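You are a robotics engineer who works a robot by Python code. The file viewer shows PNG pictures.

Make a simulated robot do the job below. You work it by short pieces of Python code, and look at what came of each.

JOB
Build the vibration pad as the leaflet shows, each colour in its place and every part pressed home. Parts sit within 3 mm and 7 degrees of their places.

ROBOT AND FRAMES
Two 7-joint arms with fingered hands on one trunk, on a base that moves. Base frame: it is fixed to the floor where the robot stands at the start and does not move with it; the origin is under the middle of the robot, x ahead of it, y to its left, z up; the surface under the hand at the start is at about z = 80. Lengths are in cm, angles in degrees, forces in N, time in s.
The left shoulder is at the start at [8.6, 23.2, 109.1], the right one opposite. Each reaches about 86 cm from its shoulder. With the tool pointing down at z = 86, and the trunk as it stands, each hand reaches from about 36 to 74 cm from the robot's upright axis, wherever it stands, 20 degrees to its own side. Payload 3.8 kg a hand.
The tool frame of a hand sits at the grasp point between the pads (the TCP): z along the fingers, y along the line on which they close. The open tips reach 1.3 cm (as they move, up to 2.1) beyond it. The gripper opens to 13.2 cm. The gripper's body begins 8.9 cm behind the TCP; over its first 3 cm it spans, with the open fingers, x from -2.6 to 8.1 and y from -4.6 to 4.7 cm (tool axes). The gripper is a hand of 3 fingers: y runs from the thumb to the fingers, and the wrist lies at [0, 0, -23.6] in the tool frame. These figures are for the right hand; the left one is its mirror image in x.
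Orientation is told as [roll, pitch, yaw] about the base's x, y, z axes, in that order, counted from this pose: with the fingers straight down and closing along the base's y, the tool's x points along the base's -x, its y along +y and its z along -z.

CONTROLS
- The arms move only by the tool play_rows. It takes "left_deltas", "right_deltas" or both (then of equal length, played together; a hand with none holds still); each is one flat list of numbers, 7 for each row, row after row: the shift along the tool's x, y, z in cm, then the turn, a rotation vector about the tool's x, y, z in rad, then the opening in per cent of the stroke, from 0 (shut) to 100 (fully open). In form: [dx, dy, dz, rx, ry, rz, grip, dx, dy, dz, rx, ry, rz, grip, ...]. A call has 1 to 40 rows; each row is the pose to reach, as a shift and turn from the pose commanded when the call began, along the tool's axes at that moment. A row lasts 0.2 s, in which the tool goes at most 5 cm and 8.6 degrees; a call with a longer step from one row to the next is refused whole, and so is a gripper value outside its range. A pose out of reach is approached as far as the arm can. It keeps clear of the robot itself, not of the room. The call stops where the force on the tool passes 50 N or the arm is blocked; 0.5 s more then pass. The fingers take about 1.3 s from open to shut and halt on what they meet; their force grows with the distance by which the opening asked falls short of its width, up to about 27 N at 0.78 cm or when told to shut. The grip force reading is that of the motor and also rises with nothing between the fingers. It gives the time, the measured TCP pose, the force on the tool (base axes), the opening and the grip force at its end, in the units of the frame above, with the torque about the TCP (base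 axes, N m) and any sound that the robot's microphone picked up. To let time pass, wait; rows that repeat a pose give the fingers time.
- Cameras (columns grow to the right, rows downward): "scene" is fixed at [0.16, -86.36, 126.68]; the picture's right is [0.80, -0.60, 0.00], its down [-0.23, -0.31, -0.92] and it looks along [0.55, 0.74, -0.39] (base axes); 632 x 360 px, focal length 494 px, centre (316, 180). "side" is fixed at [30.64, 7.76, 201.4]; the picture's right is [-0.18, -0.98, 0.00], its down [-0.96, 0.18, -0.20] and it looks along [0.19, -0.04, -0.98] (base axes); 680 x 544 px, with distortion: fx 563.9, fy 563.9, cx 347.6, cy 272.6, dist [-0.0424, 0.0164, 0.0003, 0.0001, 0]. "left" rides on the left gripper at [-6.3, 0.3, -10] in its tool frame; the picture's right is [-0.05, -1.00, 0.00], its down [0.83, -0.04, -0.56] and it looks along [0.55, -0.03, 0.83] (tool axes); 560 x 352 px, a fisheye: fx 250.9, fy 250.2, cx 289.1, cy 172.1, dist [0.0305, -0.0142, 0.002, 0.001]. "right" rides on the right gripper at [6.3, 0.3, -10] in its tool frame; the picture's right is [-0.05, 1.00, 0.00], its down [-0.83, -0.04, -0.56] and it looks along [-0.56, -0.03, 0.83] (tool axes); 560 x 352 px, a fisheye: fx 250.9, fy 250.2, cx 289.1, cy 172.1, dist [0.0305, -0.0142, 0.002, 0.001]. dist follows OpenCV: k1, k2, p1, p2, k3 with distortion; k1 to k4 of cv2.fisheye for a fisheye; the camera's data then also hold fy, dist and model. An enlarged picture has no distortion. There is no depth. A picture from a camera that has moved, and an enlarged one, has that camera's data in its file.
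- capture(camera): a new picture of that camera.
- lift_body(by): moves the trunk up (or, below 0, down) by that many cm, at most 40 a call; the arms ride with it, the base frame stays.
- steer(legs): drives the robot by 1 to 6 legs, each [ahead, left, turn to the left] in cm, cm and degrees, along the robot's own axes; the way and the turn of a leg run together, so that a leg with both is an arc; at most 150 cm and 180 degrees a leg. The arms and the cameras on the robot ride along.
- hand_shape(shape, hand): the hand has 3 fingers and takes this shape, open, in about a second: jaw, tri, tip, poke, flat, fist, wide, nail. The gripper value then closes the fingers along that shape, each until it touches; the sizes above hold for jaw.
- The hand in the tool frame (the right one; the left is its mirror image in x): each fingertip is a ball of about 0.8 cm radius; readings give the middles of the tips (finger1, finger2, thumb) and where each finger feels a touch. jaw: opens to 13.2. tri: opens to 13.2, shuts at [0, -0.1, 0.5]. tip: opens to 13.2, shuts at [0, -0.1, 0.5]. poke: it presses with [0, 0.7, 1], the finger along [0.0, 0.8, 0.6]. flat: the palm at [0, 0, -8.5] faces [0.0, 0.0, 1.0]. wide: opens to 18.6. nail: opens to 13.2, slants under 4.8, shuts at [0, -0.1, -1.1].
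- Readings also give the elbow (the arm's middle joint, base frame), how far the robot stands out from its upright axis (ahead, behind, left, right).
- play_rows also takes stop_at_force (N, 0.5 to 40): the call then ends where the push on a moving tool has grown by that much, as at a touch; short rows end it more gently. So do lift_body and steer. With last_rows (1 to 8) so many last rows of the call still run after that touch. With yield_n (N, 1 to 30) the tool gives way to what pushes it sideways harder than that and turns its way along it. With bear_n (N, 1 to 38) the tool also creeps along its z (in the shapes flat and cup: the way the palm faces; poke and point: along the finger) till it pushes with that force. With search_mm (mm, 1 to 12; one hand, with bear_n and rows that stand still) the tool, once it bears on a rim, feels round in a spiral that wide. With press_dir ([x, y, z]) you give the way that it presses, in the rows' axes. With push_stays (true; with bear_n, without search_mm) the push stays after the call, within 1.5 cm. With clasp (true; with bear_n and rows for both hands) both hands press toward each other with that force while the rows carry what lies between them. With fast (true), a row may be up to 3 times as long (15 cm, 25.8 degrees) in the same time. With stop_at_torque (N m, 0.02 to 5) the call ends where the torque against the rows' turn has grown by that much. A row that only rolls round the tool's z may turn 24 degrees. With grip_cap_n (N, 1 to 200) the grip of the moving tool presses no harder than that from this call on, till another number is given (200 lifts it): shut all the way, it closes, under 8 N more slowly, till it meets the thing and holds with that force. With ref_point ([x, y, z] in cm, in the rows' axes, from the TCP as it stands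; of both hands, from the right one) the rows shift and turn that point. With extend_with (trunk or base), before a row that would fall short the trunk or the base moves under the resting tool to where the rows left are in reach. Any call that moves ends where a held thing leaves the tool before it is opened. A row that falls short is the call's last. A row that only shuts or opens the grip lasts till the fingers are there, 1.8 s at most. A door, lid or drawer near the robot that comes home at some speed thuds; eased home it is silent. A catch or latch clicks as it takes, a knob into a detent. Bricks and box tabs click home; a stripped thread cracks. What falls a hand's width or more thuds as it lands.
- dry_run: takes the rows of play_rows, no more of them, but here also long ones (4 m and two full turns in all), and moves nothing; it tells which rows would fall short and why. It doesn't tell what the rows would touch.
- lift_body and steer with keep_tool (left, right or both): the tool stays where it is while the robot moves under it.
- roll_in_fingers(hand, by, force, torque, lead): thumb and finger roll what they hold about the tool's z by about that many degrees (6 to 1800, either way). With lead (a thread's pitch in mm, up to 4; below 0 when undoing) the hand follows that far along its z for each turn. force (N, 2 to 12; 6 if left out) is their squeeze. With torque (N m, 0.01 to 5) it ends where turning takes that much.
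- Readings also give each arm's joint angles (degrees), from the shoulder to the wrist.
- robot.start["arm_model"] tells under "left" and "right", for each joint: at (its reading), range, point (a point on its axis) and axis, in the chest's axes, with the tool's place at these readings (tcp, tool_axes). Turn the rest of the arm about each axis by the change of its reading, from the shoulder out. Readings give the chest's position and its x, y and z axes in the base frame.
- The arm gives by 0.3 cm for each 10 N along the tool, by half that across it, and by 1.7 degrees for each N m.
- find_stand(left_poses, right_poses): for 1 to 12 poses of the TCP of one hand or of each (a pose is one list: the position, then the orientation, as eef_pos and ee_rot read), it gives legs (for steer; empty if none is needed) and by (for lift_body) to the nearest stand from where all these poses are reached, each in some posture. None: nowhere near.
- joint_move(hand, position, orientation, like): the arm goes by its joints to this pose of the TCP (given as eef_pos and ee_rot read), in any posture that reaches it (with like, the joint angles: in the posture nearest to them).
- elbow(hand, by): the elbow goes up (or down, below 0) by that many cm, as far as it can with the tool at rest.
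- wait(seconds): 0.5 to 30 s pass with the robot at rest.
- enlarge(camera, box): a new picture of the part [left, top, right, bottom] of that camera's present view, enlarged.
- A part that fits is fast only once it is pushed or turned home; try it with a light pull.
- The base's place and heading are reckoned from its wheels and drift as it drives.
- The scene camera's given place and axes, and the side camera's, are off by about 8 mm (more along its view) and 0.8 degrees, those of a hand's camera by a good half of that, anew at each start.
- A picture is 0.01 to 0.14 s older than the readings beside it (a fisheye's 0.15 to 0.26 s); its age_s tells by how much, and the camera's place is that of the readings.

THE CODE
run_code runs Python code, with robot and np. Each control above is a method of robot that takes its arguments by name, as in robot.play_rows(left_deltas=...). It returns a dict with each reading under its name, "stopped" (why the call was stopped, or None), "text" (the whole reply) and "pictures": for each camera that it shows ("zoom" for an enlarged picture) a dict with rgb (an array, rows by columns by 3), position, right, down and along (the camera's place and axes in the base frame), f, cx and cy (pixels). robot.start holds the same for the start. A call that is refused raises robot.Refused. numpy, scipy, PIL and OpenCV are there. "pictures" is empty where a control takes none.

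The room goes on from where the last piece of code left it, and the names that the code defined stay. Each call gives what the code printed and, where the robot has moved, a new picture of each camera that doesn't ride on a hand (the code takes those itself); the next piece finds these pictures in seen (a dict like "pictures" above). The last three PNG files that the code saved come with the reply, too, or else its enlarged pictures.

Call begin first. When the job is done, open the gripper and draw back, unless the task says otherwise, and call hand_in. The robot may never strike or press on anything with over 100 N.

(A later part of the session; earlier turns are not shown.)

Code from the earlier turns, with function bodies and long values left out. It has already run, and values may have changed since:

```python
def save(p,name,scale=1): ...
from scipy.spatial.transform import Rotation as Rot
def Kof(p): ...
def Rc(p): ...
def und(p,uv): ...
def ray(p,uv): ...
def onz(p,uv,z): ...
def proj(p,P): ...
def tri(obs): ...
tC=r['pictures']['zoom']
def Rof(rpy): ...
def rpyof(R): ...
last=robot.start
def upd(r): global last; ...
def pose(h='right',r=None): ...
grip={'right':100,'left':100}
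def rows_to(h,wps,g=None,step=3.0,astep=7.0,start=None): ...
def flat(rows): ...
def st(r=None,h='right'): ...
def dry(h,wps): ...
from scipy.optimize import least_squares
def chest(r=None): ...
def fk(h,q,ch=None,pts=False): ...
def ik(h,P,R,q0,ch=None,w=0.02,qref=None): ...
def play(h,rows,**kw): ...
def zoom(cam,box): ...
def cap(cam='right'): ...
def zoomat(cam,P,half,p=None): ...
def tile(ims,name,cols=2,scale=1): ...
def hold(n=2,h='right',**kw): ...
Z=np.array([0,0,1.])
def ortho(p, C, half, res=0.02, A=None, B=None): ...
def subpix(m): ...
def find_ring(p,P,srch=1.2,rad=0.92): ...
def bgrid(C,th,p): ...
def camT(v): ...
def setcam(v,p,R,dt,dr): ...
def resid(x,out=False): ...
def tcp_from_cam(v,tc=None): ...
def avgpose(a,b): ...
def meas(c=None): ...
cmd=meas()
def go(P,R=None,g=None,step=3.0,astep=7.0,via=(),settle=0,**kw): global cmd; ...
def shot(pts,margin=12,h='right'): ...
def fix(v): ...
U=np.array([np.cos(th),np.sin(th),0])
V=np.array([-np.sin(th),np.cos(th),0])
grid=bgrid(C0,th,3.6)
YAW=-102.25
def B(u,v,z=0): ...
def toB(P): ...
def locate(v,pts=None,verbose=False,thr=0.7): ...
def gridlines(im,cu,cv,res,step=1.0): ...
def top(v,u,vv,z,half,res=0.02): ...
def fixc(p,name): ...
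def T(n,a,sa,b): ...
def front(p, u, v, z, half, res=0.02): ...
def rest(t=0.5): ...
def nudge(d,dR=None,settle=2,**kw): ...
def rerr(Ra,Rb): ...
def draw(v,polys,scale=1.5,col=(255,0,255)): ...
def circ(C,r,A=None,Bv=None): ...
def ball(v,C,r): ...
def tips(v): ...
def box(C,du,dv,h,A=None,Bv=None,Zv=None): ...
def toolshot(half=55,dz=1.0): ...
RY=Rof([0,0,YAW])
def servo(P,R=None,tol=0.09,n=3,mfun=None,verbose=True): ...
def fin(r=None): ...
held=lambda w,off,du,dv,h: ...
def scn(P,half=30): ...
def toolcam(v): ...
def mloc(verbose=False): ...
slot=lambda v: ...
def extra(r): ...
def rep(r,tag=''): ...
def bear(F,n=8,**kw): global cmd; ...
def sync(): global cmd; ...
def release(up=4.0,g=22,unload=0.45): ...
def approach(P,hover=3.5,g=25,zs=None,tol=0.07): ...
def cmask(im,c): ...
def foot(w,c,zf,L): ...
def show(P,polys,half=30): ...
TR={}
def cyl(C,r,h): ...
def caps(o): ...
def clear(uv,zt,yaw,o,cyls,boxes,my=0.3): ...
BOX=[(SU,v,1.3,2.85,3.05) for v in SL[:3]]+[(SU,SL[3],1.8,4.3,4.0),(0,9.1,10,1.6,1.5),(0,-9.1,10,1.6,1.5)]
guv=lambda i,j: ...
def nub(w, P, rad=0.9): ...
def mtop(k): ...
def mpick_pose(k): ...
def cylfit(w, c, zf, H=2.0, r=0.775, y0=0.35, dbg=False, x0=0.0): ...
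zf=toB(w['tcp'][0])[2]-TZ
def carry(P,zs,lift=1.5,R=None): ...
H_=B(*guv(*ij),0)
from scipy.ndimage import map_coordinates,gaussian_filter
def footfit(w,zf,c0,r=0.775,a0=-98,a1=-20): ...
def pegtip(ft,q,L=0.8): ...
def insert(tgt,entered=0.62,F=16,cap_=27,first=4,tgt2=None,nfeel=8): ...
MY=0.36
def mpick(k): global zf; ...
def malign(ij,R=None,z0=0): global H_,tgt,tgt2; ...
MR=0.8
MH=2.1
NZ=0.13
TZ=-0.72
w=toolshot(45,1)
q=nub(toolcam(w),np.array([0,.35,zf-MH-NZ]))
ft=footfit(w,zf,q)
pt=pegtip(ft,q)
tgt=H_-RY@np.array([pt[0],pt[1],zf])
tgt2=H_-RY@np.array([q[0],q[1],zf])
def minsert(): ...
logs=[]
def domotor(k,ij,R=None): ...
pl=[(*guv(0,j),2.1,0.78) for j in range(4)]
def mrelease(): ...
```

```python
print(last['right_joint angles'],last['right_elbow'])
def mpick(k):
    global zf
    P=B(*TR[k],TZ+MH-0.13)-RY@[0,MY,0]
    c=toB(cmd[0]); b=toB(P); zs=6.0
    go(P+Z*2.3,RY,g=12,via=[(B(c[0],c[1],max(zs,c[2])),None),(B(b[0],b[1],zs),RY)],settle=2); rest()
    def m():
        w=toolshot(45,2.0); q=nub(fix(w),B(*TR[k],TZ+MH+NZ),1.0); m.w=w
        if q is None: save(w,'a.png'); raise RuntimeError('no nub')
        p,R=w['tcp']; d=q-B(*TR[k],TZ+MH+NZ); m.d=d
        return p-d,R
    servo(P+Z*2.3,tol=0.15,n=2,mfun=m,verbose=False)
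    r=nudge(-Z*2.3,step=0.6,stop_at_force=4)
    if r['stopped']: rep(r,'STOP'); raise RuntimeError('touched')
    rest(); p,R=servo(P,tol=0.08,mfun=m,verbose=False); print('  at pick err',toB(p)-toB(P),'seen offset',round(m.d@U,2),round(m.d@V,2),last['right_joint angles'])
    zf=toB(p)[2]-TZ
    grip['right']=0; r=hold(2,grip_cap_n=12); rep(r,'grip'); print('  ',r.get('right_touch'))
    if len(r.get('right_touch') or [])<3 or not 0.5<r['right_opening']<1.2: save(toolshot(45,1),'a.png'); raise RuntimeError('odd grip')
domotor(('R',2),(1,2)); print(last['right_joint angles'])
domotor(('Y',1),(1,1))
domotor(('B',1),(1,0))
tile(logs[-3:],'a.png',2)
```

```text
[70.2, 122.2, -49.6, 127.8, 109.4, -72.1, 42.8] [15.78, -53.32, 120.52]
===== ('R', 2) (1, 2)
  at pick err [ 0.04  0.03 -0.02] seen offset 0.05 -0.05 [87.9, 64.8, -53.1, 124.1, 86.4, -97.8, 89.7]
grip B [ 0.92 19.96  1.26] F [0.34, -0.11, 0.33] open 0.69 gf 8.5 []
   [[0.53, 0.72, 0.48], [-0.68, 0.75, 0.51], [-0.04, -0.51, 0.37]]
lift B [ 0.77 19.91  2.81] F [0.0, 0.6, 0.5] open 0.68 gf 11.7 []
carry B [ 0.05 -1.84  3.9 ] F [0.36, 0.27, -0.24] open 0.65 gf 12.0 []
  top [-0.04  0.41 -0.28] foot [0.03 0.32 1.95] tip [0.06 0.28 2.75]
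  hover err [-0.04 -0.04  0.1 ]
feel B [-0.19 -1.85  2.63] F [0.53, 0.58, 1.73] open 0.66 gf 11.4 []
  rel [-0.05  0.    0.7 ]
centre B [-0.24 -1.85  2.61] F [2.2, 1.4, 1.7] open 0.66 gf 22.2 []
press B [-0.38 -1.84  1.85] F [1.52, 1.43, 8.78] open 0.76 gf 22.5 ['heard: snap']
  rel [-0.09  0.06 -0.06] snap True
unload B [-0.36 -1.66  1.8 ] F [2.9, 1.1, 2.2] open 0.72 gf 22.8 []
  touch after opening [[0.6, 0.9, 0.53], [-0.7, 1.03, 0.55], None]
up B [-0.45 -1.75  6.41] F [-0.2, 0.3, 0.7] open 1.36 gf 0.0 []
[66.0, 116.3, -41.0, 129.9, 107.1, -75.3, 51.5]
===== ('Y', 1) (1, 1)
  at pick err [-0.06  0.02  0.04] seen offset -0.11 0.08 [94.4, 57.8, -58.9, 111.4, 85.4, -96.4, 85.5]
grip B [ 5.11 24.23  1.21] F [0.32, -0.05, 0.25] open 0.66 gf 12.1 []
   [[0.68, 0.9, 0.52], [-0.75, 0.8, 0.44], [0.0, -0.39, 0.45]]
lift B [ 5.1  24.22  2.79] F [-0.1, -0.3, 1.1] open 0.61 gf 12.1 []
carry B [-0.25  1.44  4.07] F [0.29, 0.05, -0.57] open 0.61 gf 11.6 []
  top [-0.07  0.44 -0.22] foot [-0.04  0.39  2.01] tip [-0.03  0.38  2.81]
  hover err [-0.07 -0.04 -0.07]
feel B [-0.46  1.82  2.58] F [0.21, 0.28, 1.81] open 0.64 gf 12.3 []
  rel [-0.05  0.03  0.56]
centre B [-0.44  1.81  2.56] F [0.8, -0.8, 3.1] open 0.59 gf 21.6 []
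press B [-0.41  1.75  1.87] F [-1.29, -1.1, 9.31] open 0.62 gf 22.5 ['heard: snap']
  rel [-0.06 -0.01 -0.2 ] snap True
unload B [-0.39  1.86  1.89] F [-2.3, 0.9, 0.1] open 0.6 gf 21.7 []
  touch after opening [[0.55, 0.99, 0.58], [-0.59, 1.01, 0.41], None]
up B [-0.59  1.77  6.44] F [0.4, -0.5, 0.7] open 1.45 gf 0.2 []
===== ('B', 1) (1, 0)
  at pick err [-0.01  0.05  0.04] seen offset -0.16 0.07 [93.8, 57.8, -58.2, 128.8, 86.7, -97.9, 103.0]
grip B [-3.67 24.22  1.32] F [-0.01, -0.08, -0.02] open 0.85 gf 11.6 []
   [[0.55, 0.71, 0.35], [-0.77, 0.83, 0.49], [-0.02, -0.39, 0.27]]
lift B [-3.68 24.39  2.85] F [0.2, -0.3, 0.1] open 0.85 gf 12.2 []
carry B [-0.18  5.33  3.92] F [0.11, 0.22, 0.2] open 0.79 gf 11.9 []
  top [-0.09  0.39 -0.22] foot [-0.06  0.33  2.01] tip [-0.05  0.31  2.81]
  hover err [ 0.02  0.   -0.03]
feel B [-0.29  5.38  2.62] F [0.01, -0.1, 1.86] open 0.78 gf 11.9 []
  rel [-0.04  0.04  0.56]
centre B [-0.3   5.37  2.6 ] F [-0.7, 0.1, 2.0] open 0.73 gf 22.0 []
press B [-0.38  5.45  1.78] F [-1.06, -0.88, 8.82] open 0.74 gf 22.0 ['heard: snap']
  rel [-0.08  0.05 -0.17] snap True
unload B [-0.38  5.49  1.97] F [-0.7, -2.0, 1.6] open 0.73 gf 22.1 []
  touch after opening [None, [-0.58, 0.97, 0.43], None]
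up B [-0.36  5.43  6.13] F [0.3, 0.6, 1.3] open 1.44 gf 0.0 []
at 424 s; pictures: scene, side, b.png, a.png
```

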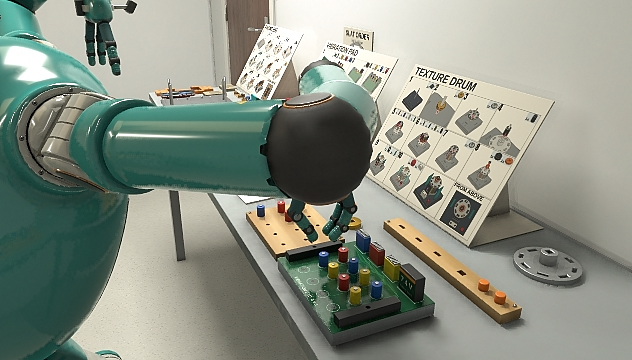

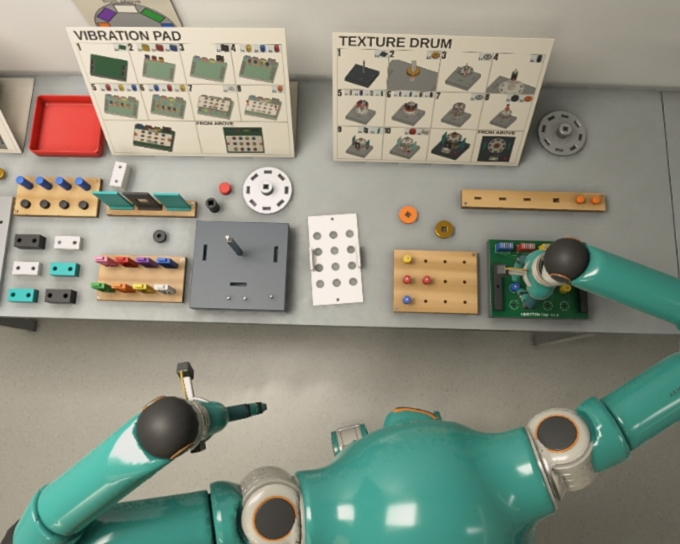

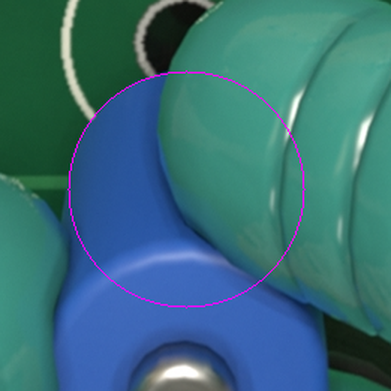

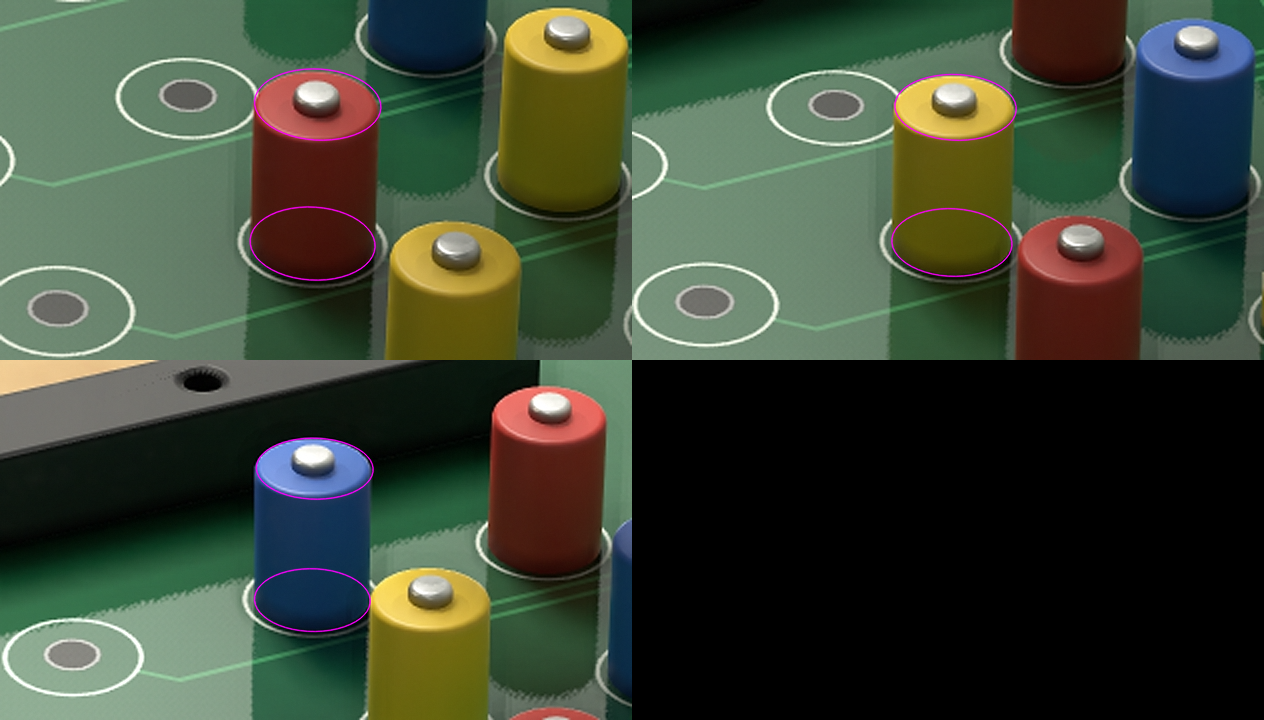

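```python
def mrelease():
    r=nudge(Z*0.6,settle=1); rep(r,'unload')
    grip['right']=11.5; r=hold(2); print('  touch after opening',r.get('right_touch'))
    r=nudge(Z*4.3,step=1.0,settle=1); rep(r,'up'); sync()
nring=[]
def mloc(verbose=False):
    w=shot(grid,15); r=locate(w,verbose=verbose); nring.append(w['n']); return r
domotor(('R',1),(2,3))
domotor(('B',0),(2,2))
print(nring)
tile(logs[-2:],'a.png',2)
```

```text
===== ('R', 1) (2, 3)
  at pick err [ 0.01 -0.08  0.08] seen offset -0.03 -0.12 [93.9, 58.7, -58.8, 120.3, 86.1, -96.6, 93.4]
grip B [ 0.8  24.01  1.31] F [0.11, 0.08, 0.16] open 0.74 gf 8.5 []
   [[0.7, 0.88, 0.48], [-0.65, 0.86, 0.47], [0.04, -0.38, 0.46]]
lift B [ 0.78 24.19  2.8 ] F [0.4, 0.5, -0.5] open 0.74 gf 8.4 []
carry B [-3.9  -5.23  4.17] F [0.5, 0.18, -0.1] open 0.75 gf 8.2 []
  top [-0.03  0.43 -0.18] foot [-0.01  0.34  2.05] tip [-0.01  0.31  2.85]
  hover err [ 0.01 -0.07  0.03]
feel B [-4.   -5.28  2.59] F [0.21, 0.27, 2.07] open 0.74 gf 12.5 []
  rel [-0.01  0.13  0.58]
centre B [-3.96 -5.51  2.62] F [0.8, 1.7, 1.2] open 0.72 gf 21.9 []
press B [-3.93 -5.45  1.89] F [0.65, 2.19, 8.88] open 0.79 gf 21.7 ['heard: snap']
  rel [-0.03 -0.   -0.14] snap True
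unload B [-4.   -5.45  2.  ] F [0.5, 4.4, 1.0] open 0.78 gf 21.5 []
  touch after opening None
up B [-3.83 -5.56  6.38] F [0.0, 0.4, -0.1] open 1.48 gf 0.1 []
===== ('B', 0) (2, 2)
  at pick err [ 0.05 -0.06 -0.03] seen offset 0.01 0.04 [98.2, 51.0, -61.8, 122.9, 86.6, -97.2, 104.3]
grip B [-3.47 28.34  1.25] F [0.06, -0.02, 0.28] open 0.66 gf 10.0 []
   [[0.56, 0.67, 0.53], [-0.76, 0.85, 0.38], [-0.03, -0.55, 0.43]]
lift B [-3.4  28.45  2.72] F [0.0, -0.4, 0.2] open 0.55 gf 12.2 []
carry B [-4.01 -1.76  3.94] F [0.01, 0.12, -0.64] open 0.54 gf 12.1 []
  top [ 0.02  0.37 -0.29] foot [0.04 0.27 1.94] tip [0.04 0.23 2.74]
  hover err [-0.06 -0.02 -0.1 ]
feel B [-3.82 -1.95  2.73] F [0.45, 0.39, 1.99] open 0.54 gf 11.8 []
  rel [-0.05  0.03  0.76]
centre B [-3.83 -1.97  2.71] F [1.5, 1.5, 2.0] open 0.55 gf 22.0 []
press B [-3.81 -1.86  2.02] F [0.89, 1.89, 8.86] open 0.55 gf 21.8 ['heard: snap']
  rel [-0.08  0.05  0.08] snap True
unload B [-3.83 -1.87  2.01] F [1.7, 2.0, -1.8] open 0.47 gf 22.0 []
  touch after opening None
up B [-4.02 -1.98  6.55] F [0.2, -0.4, -0.1] open 1.57 gf 0.0 []
[0, 0, 0, 0, 0, 1, 1, 1, 1]
at 476 s; pictures: scene, side, b.png, a.png
```

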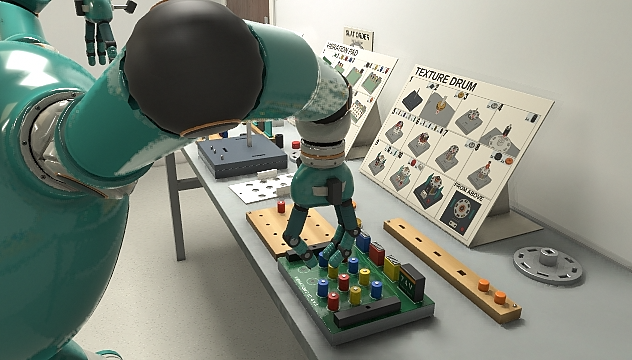

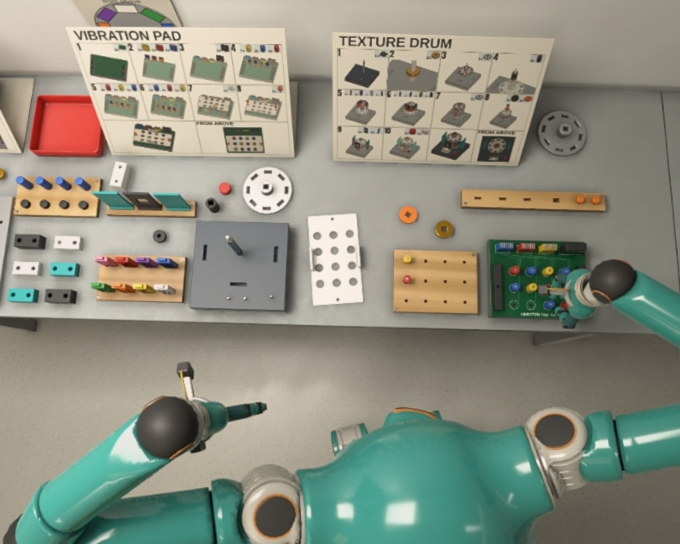

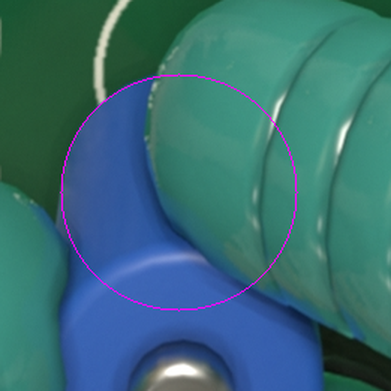

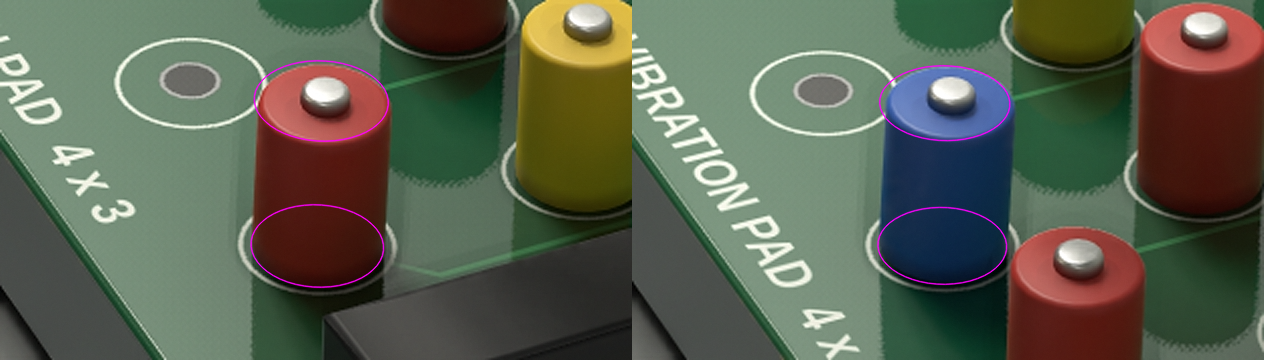

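```python
domotor(('R',0),(2,1))
domotor(('Y',0),(2,0))
tile(logs[-2:],'a.png',2)
```

```text
===== ('R', 0) (2, 1)
  at pick err [-0.04 -0.02 -0.05] seen offset -0.12 0.02 [99.2, 51.9, -62.0, 115.5, 86.2, -97.0, 96.9]
grip B [ 0.7  28.31  1.22] F [0.28, -0.11, 0.24] open 0.81 gf 11.6 []
   [[0.72, 0.86, 0.55], [-0.62, 0.73, 0.49], [0.05, -0.45, 0.29]]
lift B [ 0.82 28.24  2.69] F [0.3, -0.4, 0.2] open 0.81 gf 11.9 []
carry B [-3.97  2.06  3.84] F [-0.21, 0.08, -0.45] open 0.79 gf 12.1 []
  top [ 0.06  0.34 -0.31] foot [0.07 0.28 1.92] tip [0.08 0.26 2.72]
  hover err [0.04 0.04 0.03]
feel B [-3.94  1.74  2.65] F [0.04, -0.01, 1.85] open 0.78 gf 12.3 []
  rel [-0.04  0.1   0.69]
centre B [-3.95  1.7   2.6 ] F [1.5, 1.3, 1.6] open 0.88 gf 22.4 []
press B [-3.88  1.81  1.75] F [-0.15, 1.02, 8.44] open 0.92 gf 22.0 ['heard: snap']
  rel [-0.06  0.1  -0.11] snap True
unload B [-3.86  1.58  1.79] F [1.1, 2.7, 0.4] open 0.9 gf 21.9 []
  touch after opening None
up B [-3.86  1.64  6.34] F [0.3, -0.2, -0.5] open 1.52 gf 0.1 []
===== ('Y', 0) (2, 0)
  at pick err [-0.01  0.08  0.15] seen offset -0.08 0.12 [97.6, 50.6, -59.4, 106.3, 84.4, -98.1, 88.0]
grip B [ 5.23 28.42  1.47] F [0.16, -0.2, 0.18] open 0.65 gf 10.5 []
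   [[0.64, 0.61, 0.49], [-0.68, 0.78, 0.47], [0.02, -0.5, 0.45]]
lift B [ 5.14 28.41  2.79] F [-0.6, 0.6, 0.0] open 0.64 gf 12.5 []
carry B [-3.9   5.48  4.08] F [-0.12, -0.27, -0.38] open 0.6 gf 12.1 []
  top [-0.14  0.32 -0.11] foot [-0.09  0.25  2.12] tip [-0.08  0.22  2.92]
  hover err [0.05 0.07 0.09]
feel B [-3.79  5.64  2.61] F [-0.31, -0.12, 1.45] open 0.75 gf 11.8 []
  rel [0.04 0.11 0.57]
centre B [-3.83  5.58  2.59] F [0.8, 0.5, 1.9] open 0.65 gf 21.6 []
press B [-3.9   5.63  1.9 ] F [-0.47, 0.47, 8.5] open 0.68 gf 21.3 ['heard: snap']
  rel [-0.08  0.11 -0.22] snap True
unload B [-3.96  5.48  1.86] F [-1.5, 1.0, -1.0] open 0.68 gf 22.2 []
  touch after opening [[0.52, 0.72, 0.39], None, None]
up B [-3.85  5.39  6.57] F [-0.6, 0.2, -0.8] open 1.46 gf 0.0 []
at 531 s; pictures: scene, side, b.png, a.png
```

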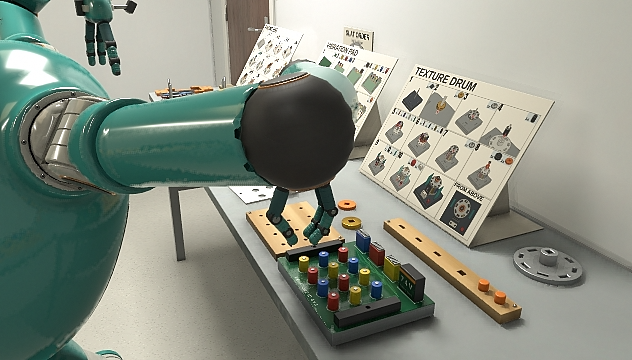

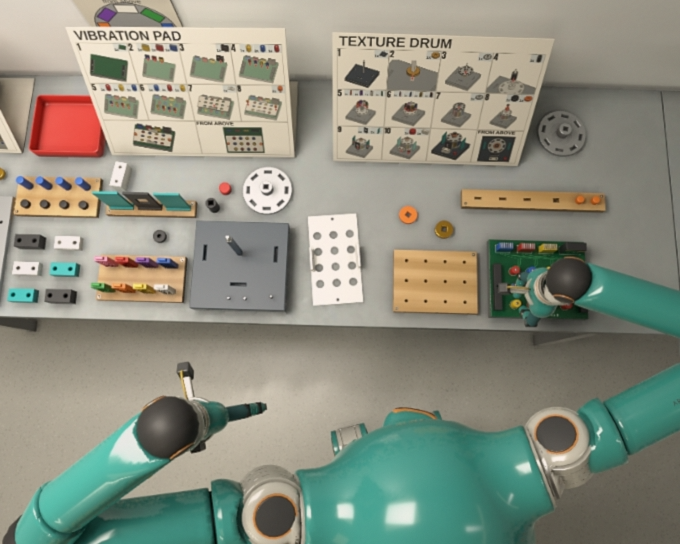

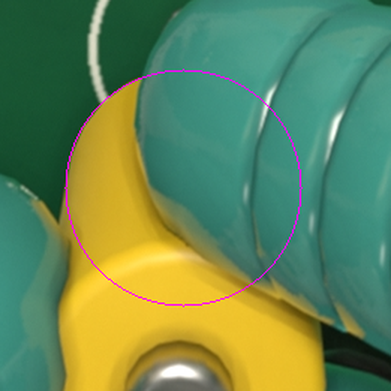

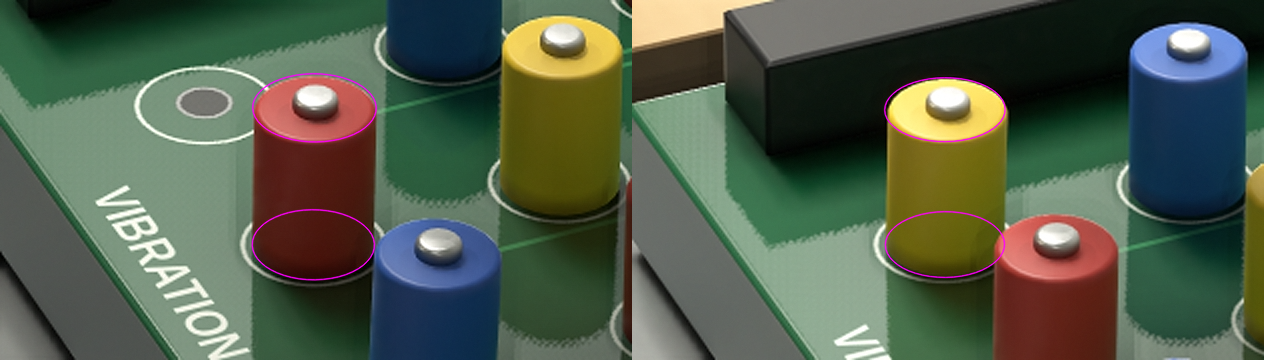

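```python
tC2=fixc(tC,'side')
cc=np.array([onz(tC2,np.array(uv)/1.5,80.5) for uv in [(292,113),(621,92),(667,694),(328,717),(457,127),(495,678)]]); print(cc)
CC=cc[4:].mean(0); dl=cc[4]-cc[5]; cy=np.degrees(np.arctan2(dl[1],dl[0])); print(CC,cy,np.linalg.norm(dl))
print(dry('right',[(B(0,10,12),RY),(CC+Z*14,Rof([0,0,cy])),(CC+Z*1.5,None)]))
r=go(CC+Z*13,Rof([0,0,cy]),via=[(B(-1,8,12),RY)],g=100,settle=2); rest(); st(); print(r['right_joint angles'])
cv1=shot(cc,10)
sc=scn(B(1,0,1),75); polys=sum([cyl(B(*guv(i,j)),MR,MH)[1:] for i in range(3) for j in range(4)],[])
save(draw(sc,polys,2),'b.png')
z=fixc(zoom('side',[480,232,595,325]),'side'); save(draw(z,polys,1.5),'c.png')
save(cv1,'a.png',1.6)
```

```text
[[68.79 10.09 80.5 ]
 [67.48 -0.64 80.5 ]
 [47.62  1.69 80.5 ]
 [48.9  12.4  80.5 ]
 [67.31  4.86 80.5 ]
 [49.15  6.96 80.5 ]]
[58.23  5.91 80.5 ] -6.600117546003898 18.285315803733802
every row is in reach
right fingertips at the last pose, as now bent (base frame): [[57.3, 7.5, 81.3], [59.7, 7.3, 81.3], [58.1, 4.2, 81.4]]
t=535.0 pos=[58.21, 5.95, 93.22] rot=[0.0, 0.2, -6.5] F=[-1.5, 0.1, 0.6] open=13.23 gf=0.0 stopped=None
[120.8, 27.7, -66.9, 74.2, 93.2, -99.8, -9.9]
at 535 s; pictures: scene, side, b.png, c.png, a.png
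```

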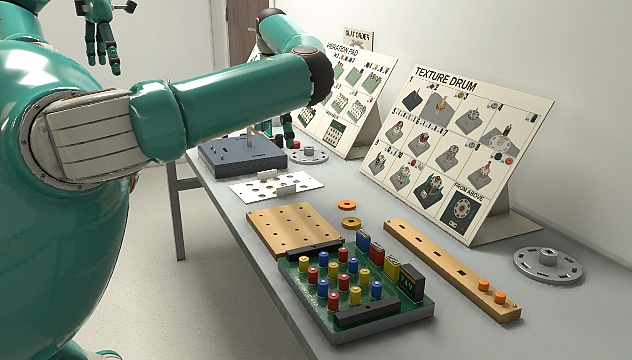

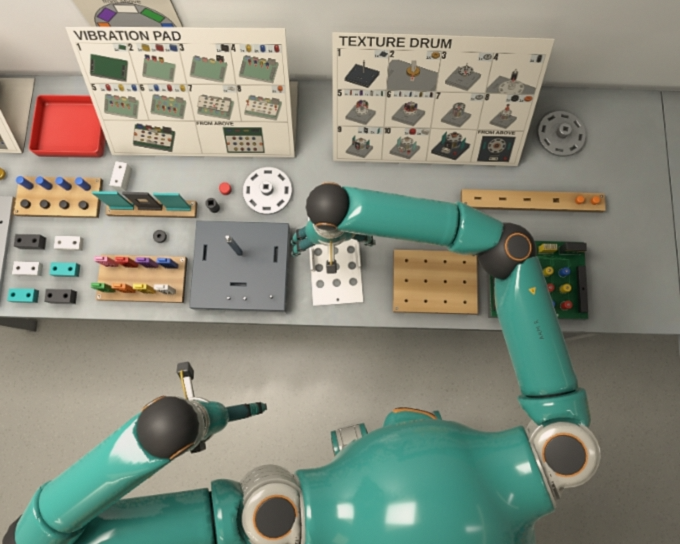

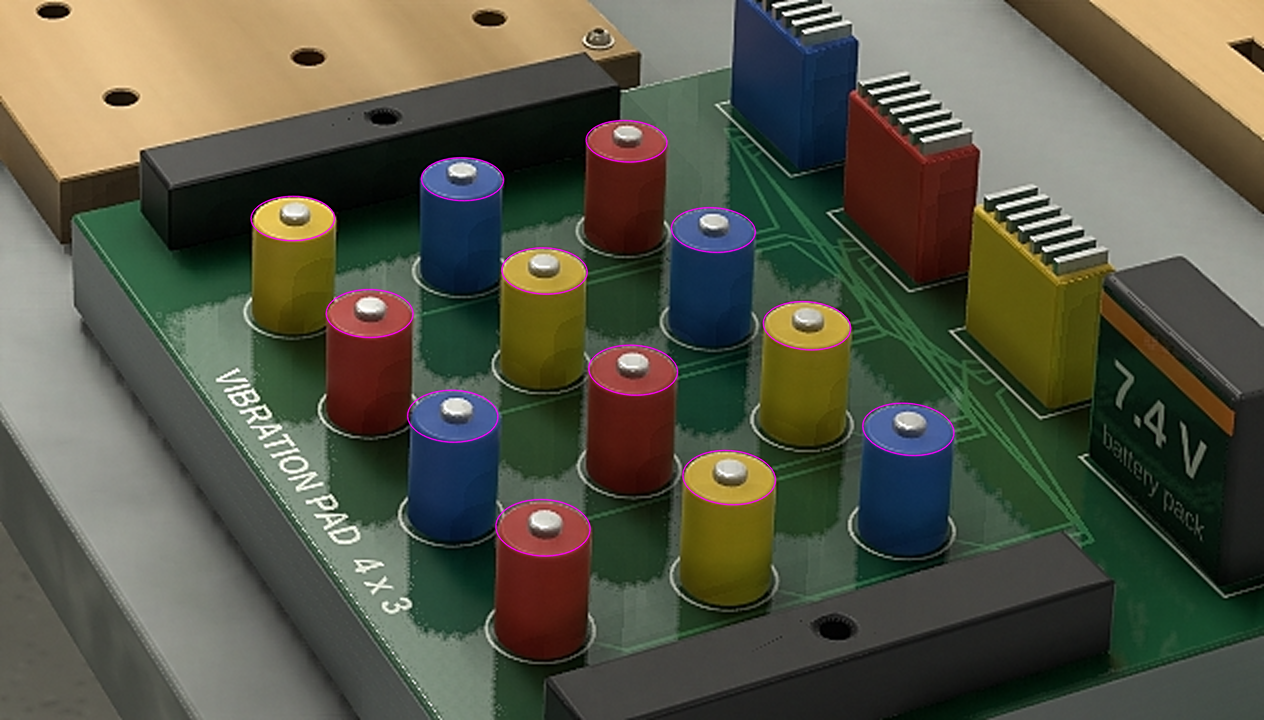

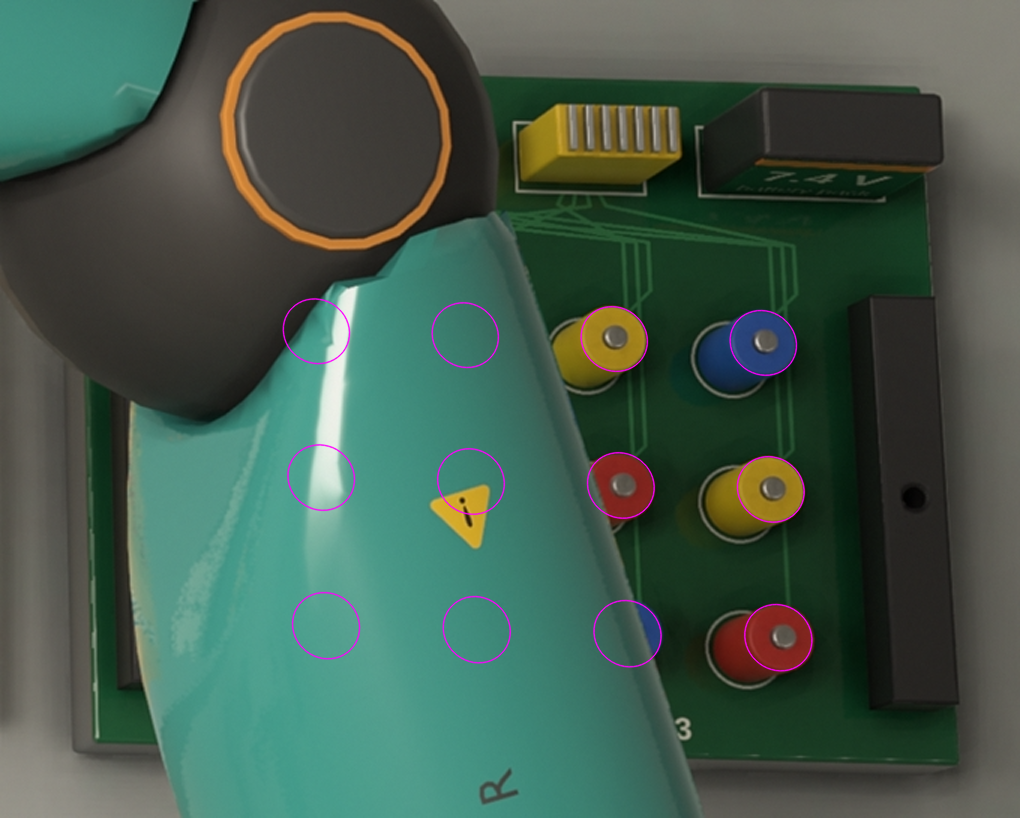

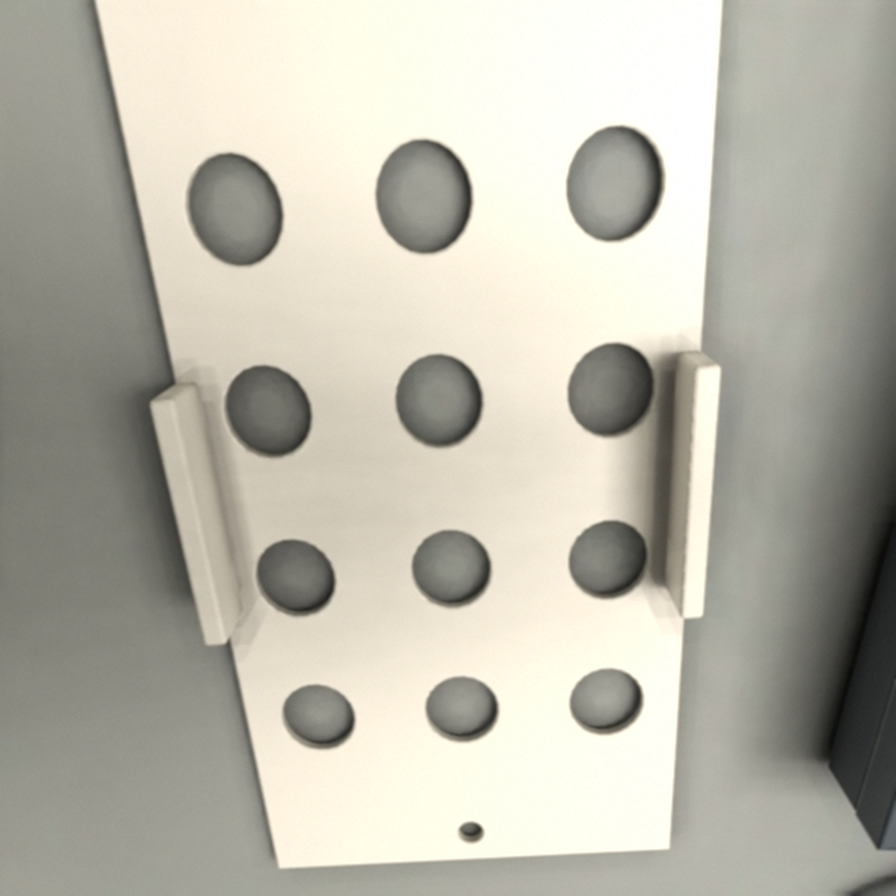

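```python
CH=np.array([[3.6*(j-1.5),3.6*(i-1),0] for i in range(3) for j in range(4)])  # cover frame: x long, y short, z like tool z (down)
def coverfit(cam,t0,R0_,rad=0.92,iters=3,srch=0.35,dbg=True,free_tilt=True):
    im=cam['rgb'].astype(float); g=gaussian_filter(im.min(2),1.0)
    an=np.linspace(0,2*np.pi,24,endpoint=False); dirs=np.c_[np.cos(an),np.sin(an),0*an]
    t,R=np.array(t0,float),R0_.copy(); Hh,Ww=g.shape
    for it in range(iters):
        s=np.linspace(-srch,srch,41) if it==0 else np.linspace(-0.15,0.15,31); ds=s[1]-s[0]; obs_=[];ctr=[]
        for c in CH:
            for d in dirs:
                uv=proj(cam,t+(c+(rad+s)[:,None]*d)@R.T)-0.5
                if uv.min()<2 or uv[:,0].max()>Ww-3 or uv[:,1].max()>Hh-3: continue
                pr=map_coordinates(g,[uv[:,1],uv[:,0]],order=1); gr=np.gradient(pr)/ds
                hi=pr[-3:].mean()
                if hi<120: continue
                k=np.where((gr[1:-1]>=gr[:-2])&(gr[1:-1]>=gr[2:])&(gr[1:-1]>0.5*gr.max()))[0]+1
                if len(k)==0 or gr.max()<250: continue
                k=k[-1]; o=0.5*(gr[k-1]-gr[k+1])/(gr[k-1]-2*gr[k]+gr[k+1]-1e-9)
                obs_.append(uv[k]+0.5+o*(uv[k+1]-uv[k-1])/2); ctr.append(c)
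        D=ray(cam,np.array(obs_)); ctr=np.array(ctr); o=np.array(cam['position'])
        def f(x):
            Rn=R@Rot.from_rotvec(x[3:6]).as_matrix(); ol=Rn.T@(o-t-x[:3]); Dl=D@Rn; Q=ol+Dl*(-ol[2]/Dl[:,2])[:,None]
            return np.r_[np.linalg.norm((Q-ctr)[:,:2],axis=1)-rad-x[6],x[3:5]*(0.05 if free_tilt else 100)]
        r_=least_squares(f,np.zeros(7),loss='cauchy',f_scale=0.02); x=r_.x; t=t+x[:3]; R=R@Rot.from_rotvec(x[3:6]).as_matrix(); rad+=x[6]
    print('  cover n',len(obs_),'med',round(np.median(abs(r_.fun)),3),'rad',round(rad,3))
    return t,R
def coverpolys(t,R,L=20.2,Wd=10.8):
    return [circ(t+R@c,0.92,R[:,0],R[:,1]) for c in CH]+[circ(t+R@[s*9.1,0,0],0.33,R[:,0],R[:,1]) for s in(1,-1)]+[t+np.array([[a*L/2,b*Wd/2,0] for a,b in[(1,1),(1,-1),(-1,-1),(-1,1),(1,1)]])@R.T]
ct,cR=coverfit(fix(cv1),CC,Rof([0,0,cy]),srch=0.5,iters=4); print(ct,rpyof(cR),toB(ct))
save(draw(cv1,coverpolys(ct,cR),1.6),'a.png')
sc=scn(ct,55)
tabs=sum([box(ct+cR[:,1]*s*5.2,5.2,0.4,1.4,cR[:,0],cR[:,1]) for s in (1,-1)],[])
save(draw(sc,coverpolys(ct,cR)[-1:]+tabs,2),'b.png')
```

```text
cover n 280 med 0.005 rad 0.905
[58.09  5.75 80.53] [ 0.12 -0.25 -6.69] [ 5.82 43.79 -1.94]
at 535 s; pictures: a.png, b.png
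```

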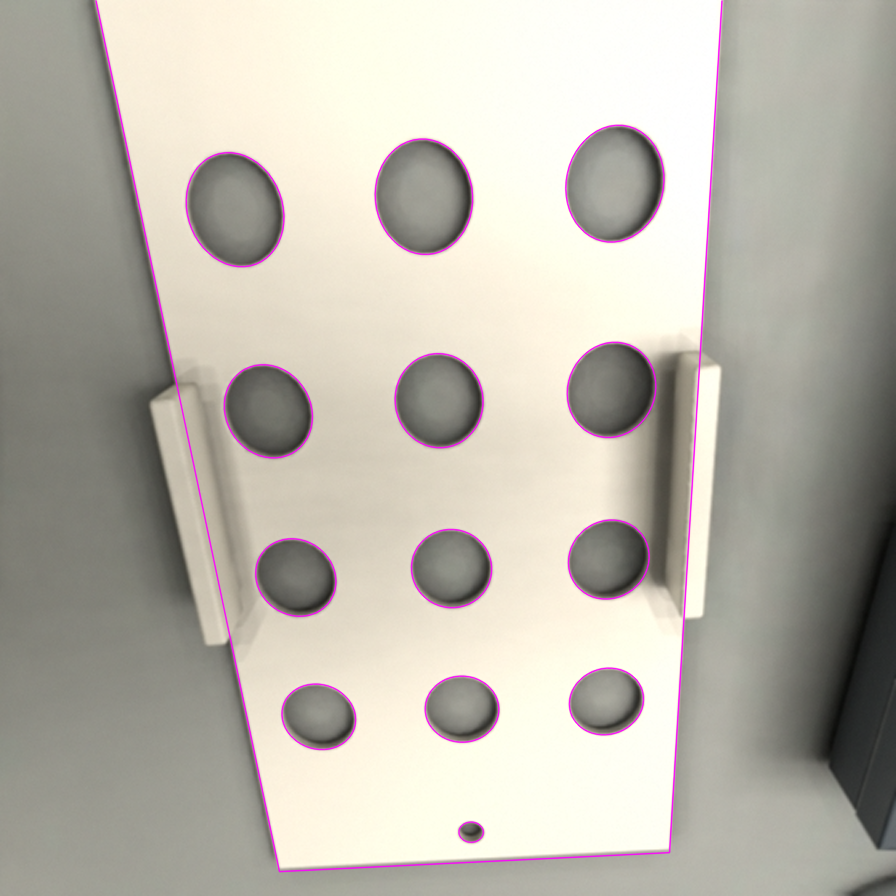

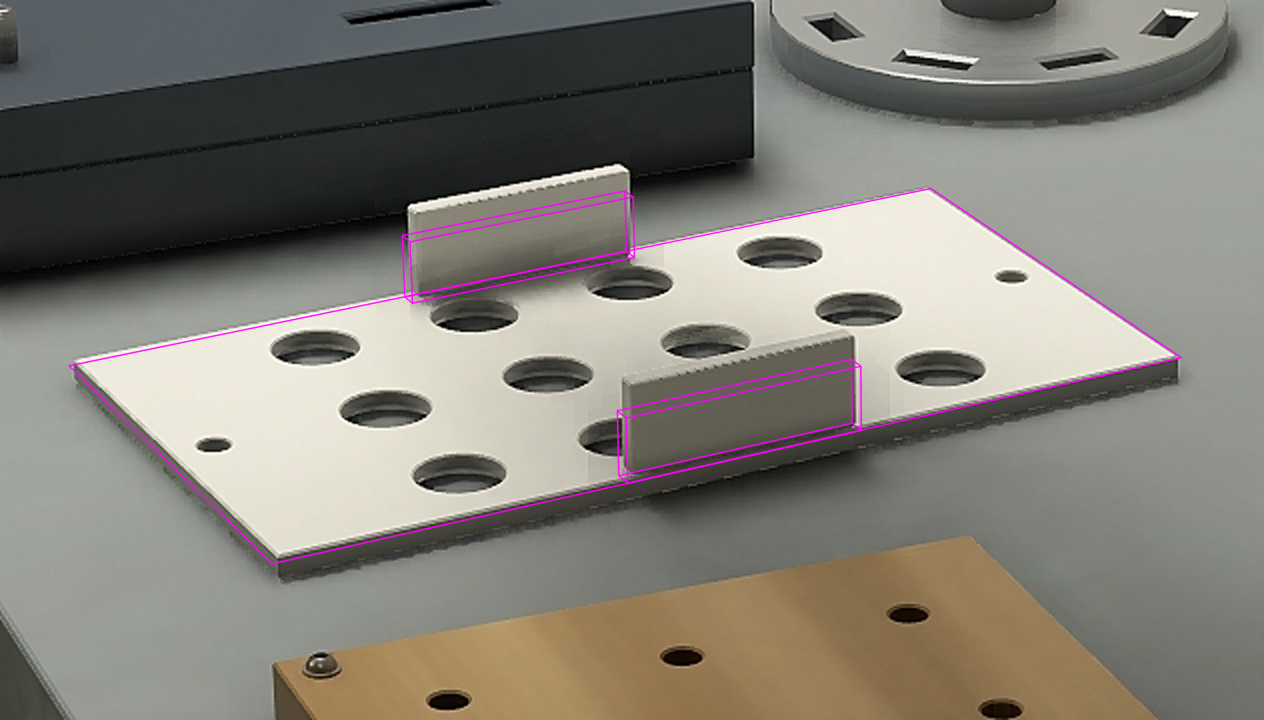

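```python
cy=-6.69; RC=Rof([0,0,cy]); PG=ct+Z*1.5-RC@[0,0.08,0]
r=go(PG+Z*4,RC,g=94,step=2,settle=2); rest()
def mcov():
    global covT
    w=shot(ct+CH@RC.T,22); t,R=coverfit(fix(w),ct,RC,rad=0.905); p,Rt=w['tcp']; mcov.w=w
    covT=(Rt.T@(t-p),Rt.T@R)
    # tool pose as if the cover lay exactly at (ct,RC)
    Rn=RC@covT[1].T; return ct-Rn@covT[0],Rn
servo(PG+Z*4,RC,tol=0.15,n=2,mfun=mcov)
r=nudge(-Z*4,step=0.7,stop_at_force=4); rep(r); rest()
servo(PG,RC,tol=0.1,mfun=mcov); print(covT[0],np.degrees(Rot.from_matrix(covT[1]).as_rotvec()))
save(cap(),'a.png',2); save(scn(ct+Z*2,55),'b.png',2)
```

```text
cover n 274 med 0.005 rad 0.908
  servo err [ 0.03 -0.02  0.05] [-0.05 -0.27 -0.03]
 B [ 5.71 43.8  -0.5 ] F [0.37, -0.27, 0.2] open 12.34 gf 0.2 []
  cover n 248 med 0.005 rad 0.908
  servo err [-0.08  0.01  0.17] [-0.11 -0.26 -0.05]
[0.07 0.1  1.33] [ 0.08 -0.27  0.05]
at 540 s; pictures: scene, side, a.png, b.png
```

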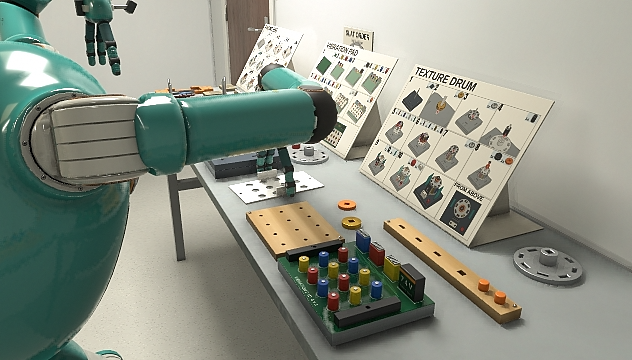

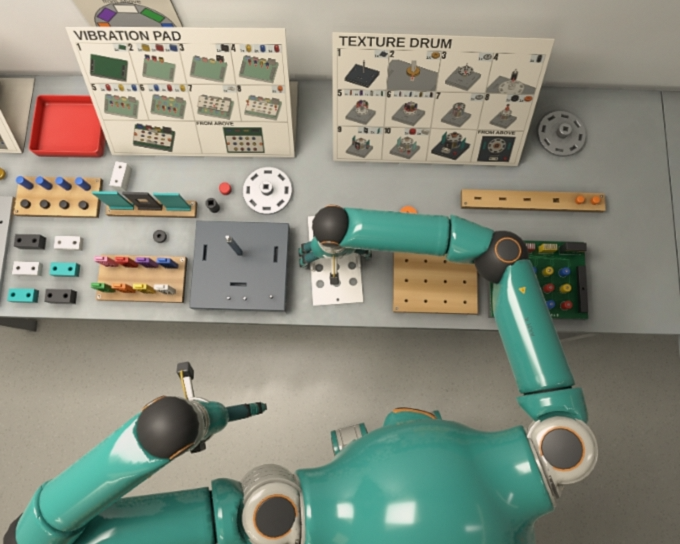

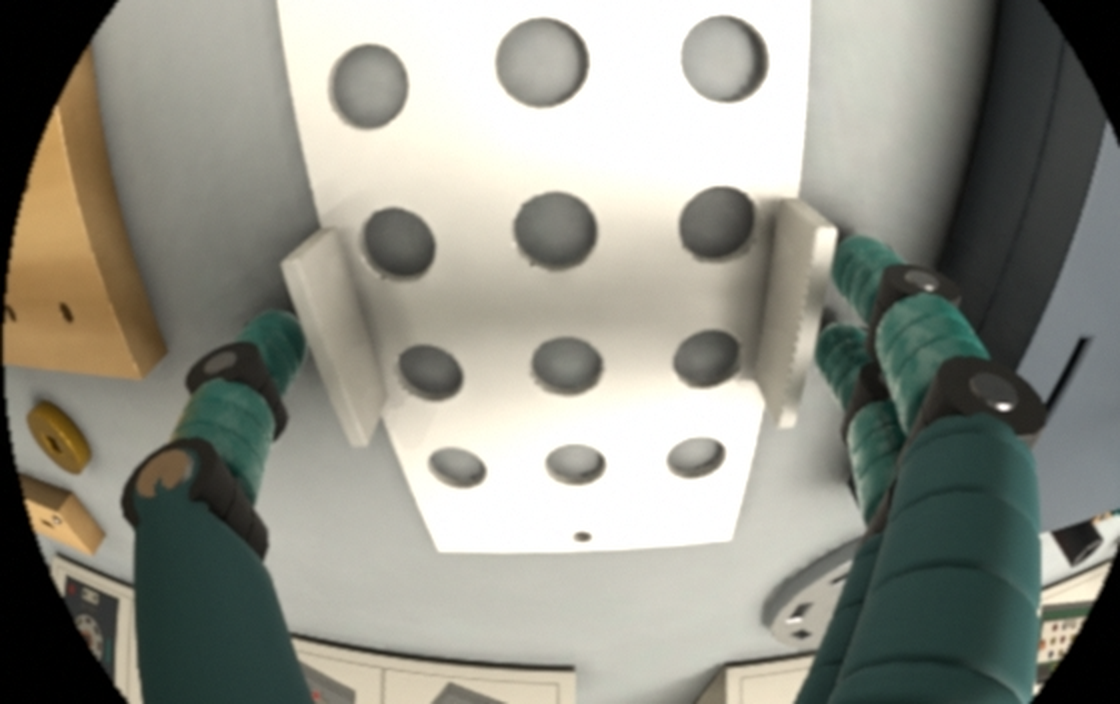

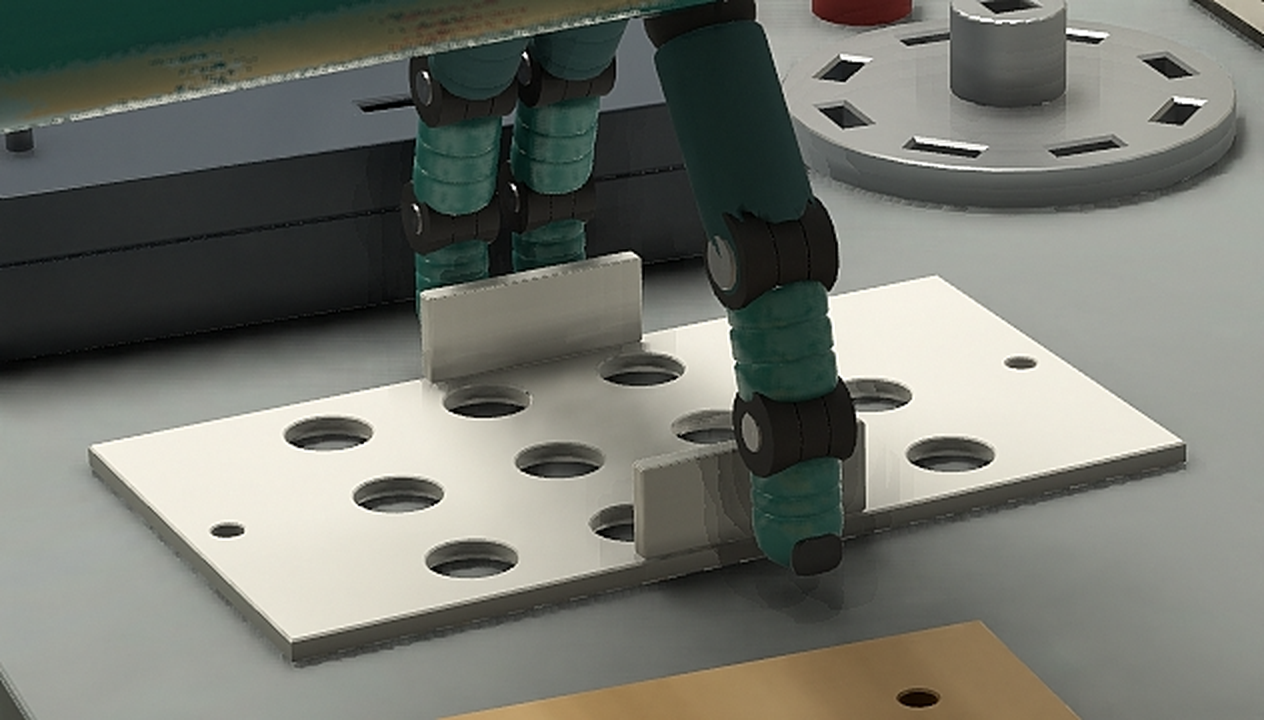

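```python
nudge(Z*0.4); rest(); mcov(); print(covT[0])
grip['right']=0; r=hold(2,grip_cap_n=14); rep(r); print(r.get('right_touch'),r['right_fingertips'])
def covin():
    global covT
    p,R=pose(); w=shot(p+(covT[0]+CH@covT[1].T)@R.T,22); covT=coverfit(toolcam(w),*covT,rad=0.905); covin.w=w
    print('  in hand',covT[0],np.degrees(Rot.from_matrix(covT[1]).as_rotvec())); return w
covin()
r=nudge(Z*2,step=0.5,stop_at_force=8); rep(r); rest(); covin(); rep(rest()); print(last.get('right_touch'))
save(scn(ct+Z*3,55),'b.png',2)
```

```text
cover n 251 med 0.005 rad 0.908
[0.07 0.1  1.75]
 B [ 5.92 43.72 -0.27] F [-0.05, 0.24, 0.08] open 10.39 gf 13.7 []
[[1.15, 5.31, 0.49], [-1.08, 5.35, 0.49], [0.01, -5.56, 0.25]] [[1.23, 5.85, 0.51], [-1.22, 5.89, 0.54], [0.0, -6.07, 0.5]]
  cover n 248 med 0.005 rad 0.908
  in hand [ 0.07 -0.12  1.74] [ 0.04 -0.23  0.24]
 B [ 5.92 43.74  1.78] F [0.05, 0.48, -1.68] open 10.2 gf 14.0 []
  cover n 241 med 0.009 rad 0.905
  in hand [ 0.07 -0.12  1.73] [ 0.3  -0.44  0.23]
 B [ 5.92 43.74  1.76] F [0.04, 0.26, -1.33] open 10.2 gf 14.1 []
[[1.07, 5.31, 0.6], [-1.17, 5.22, 0.48], [0.01, -5.57, 0.2]]
at 545 s; pictures: scene, side, b.png
```

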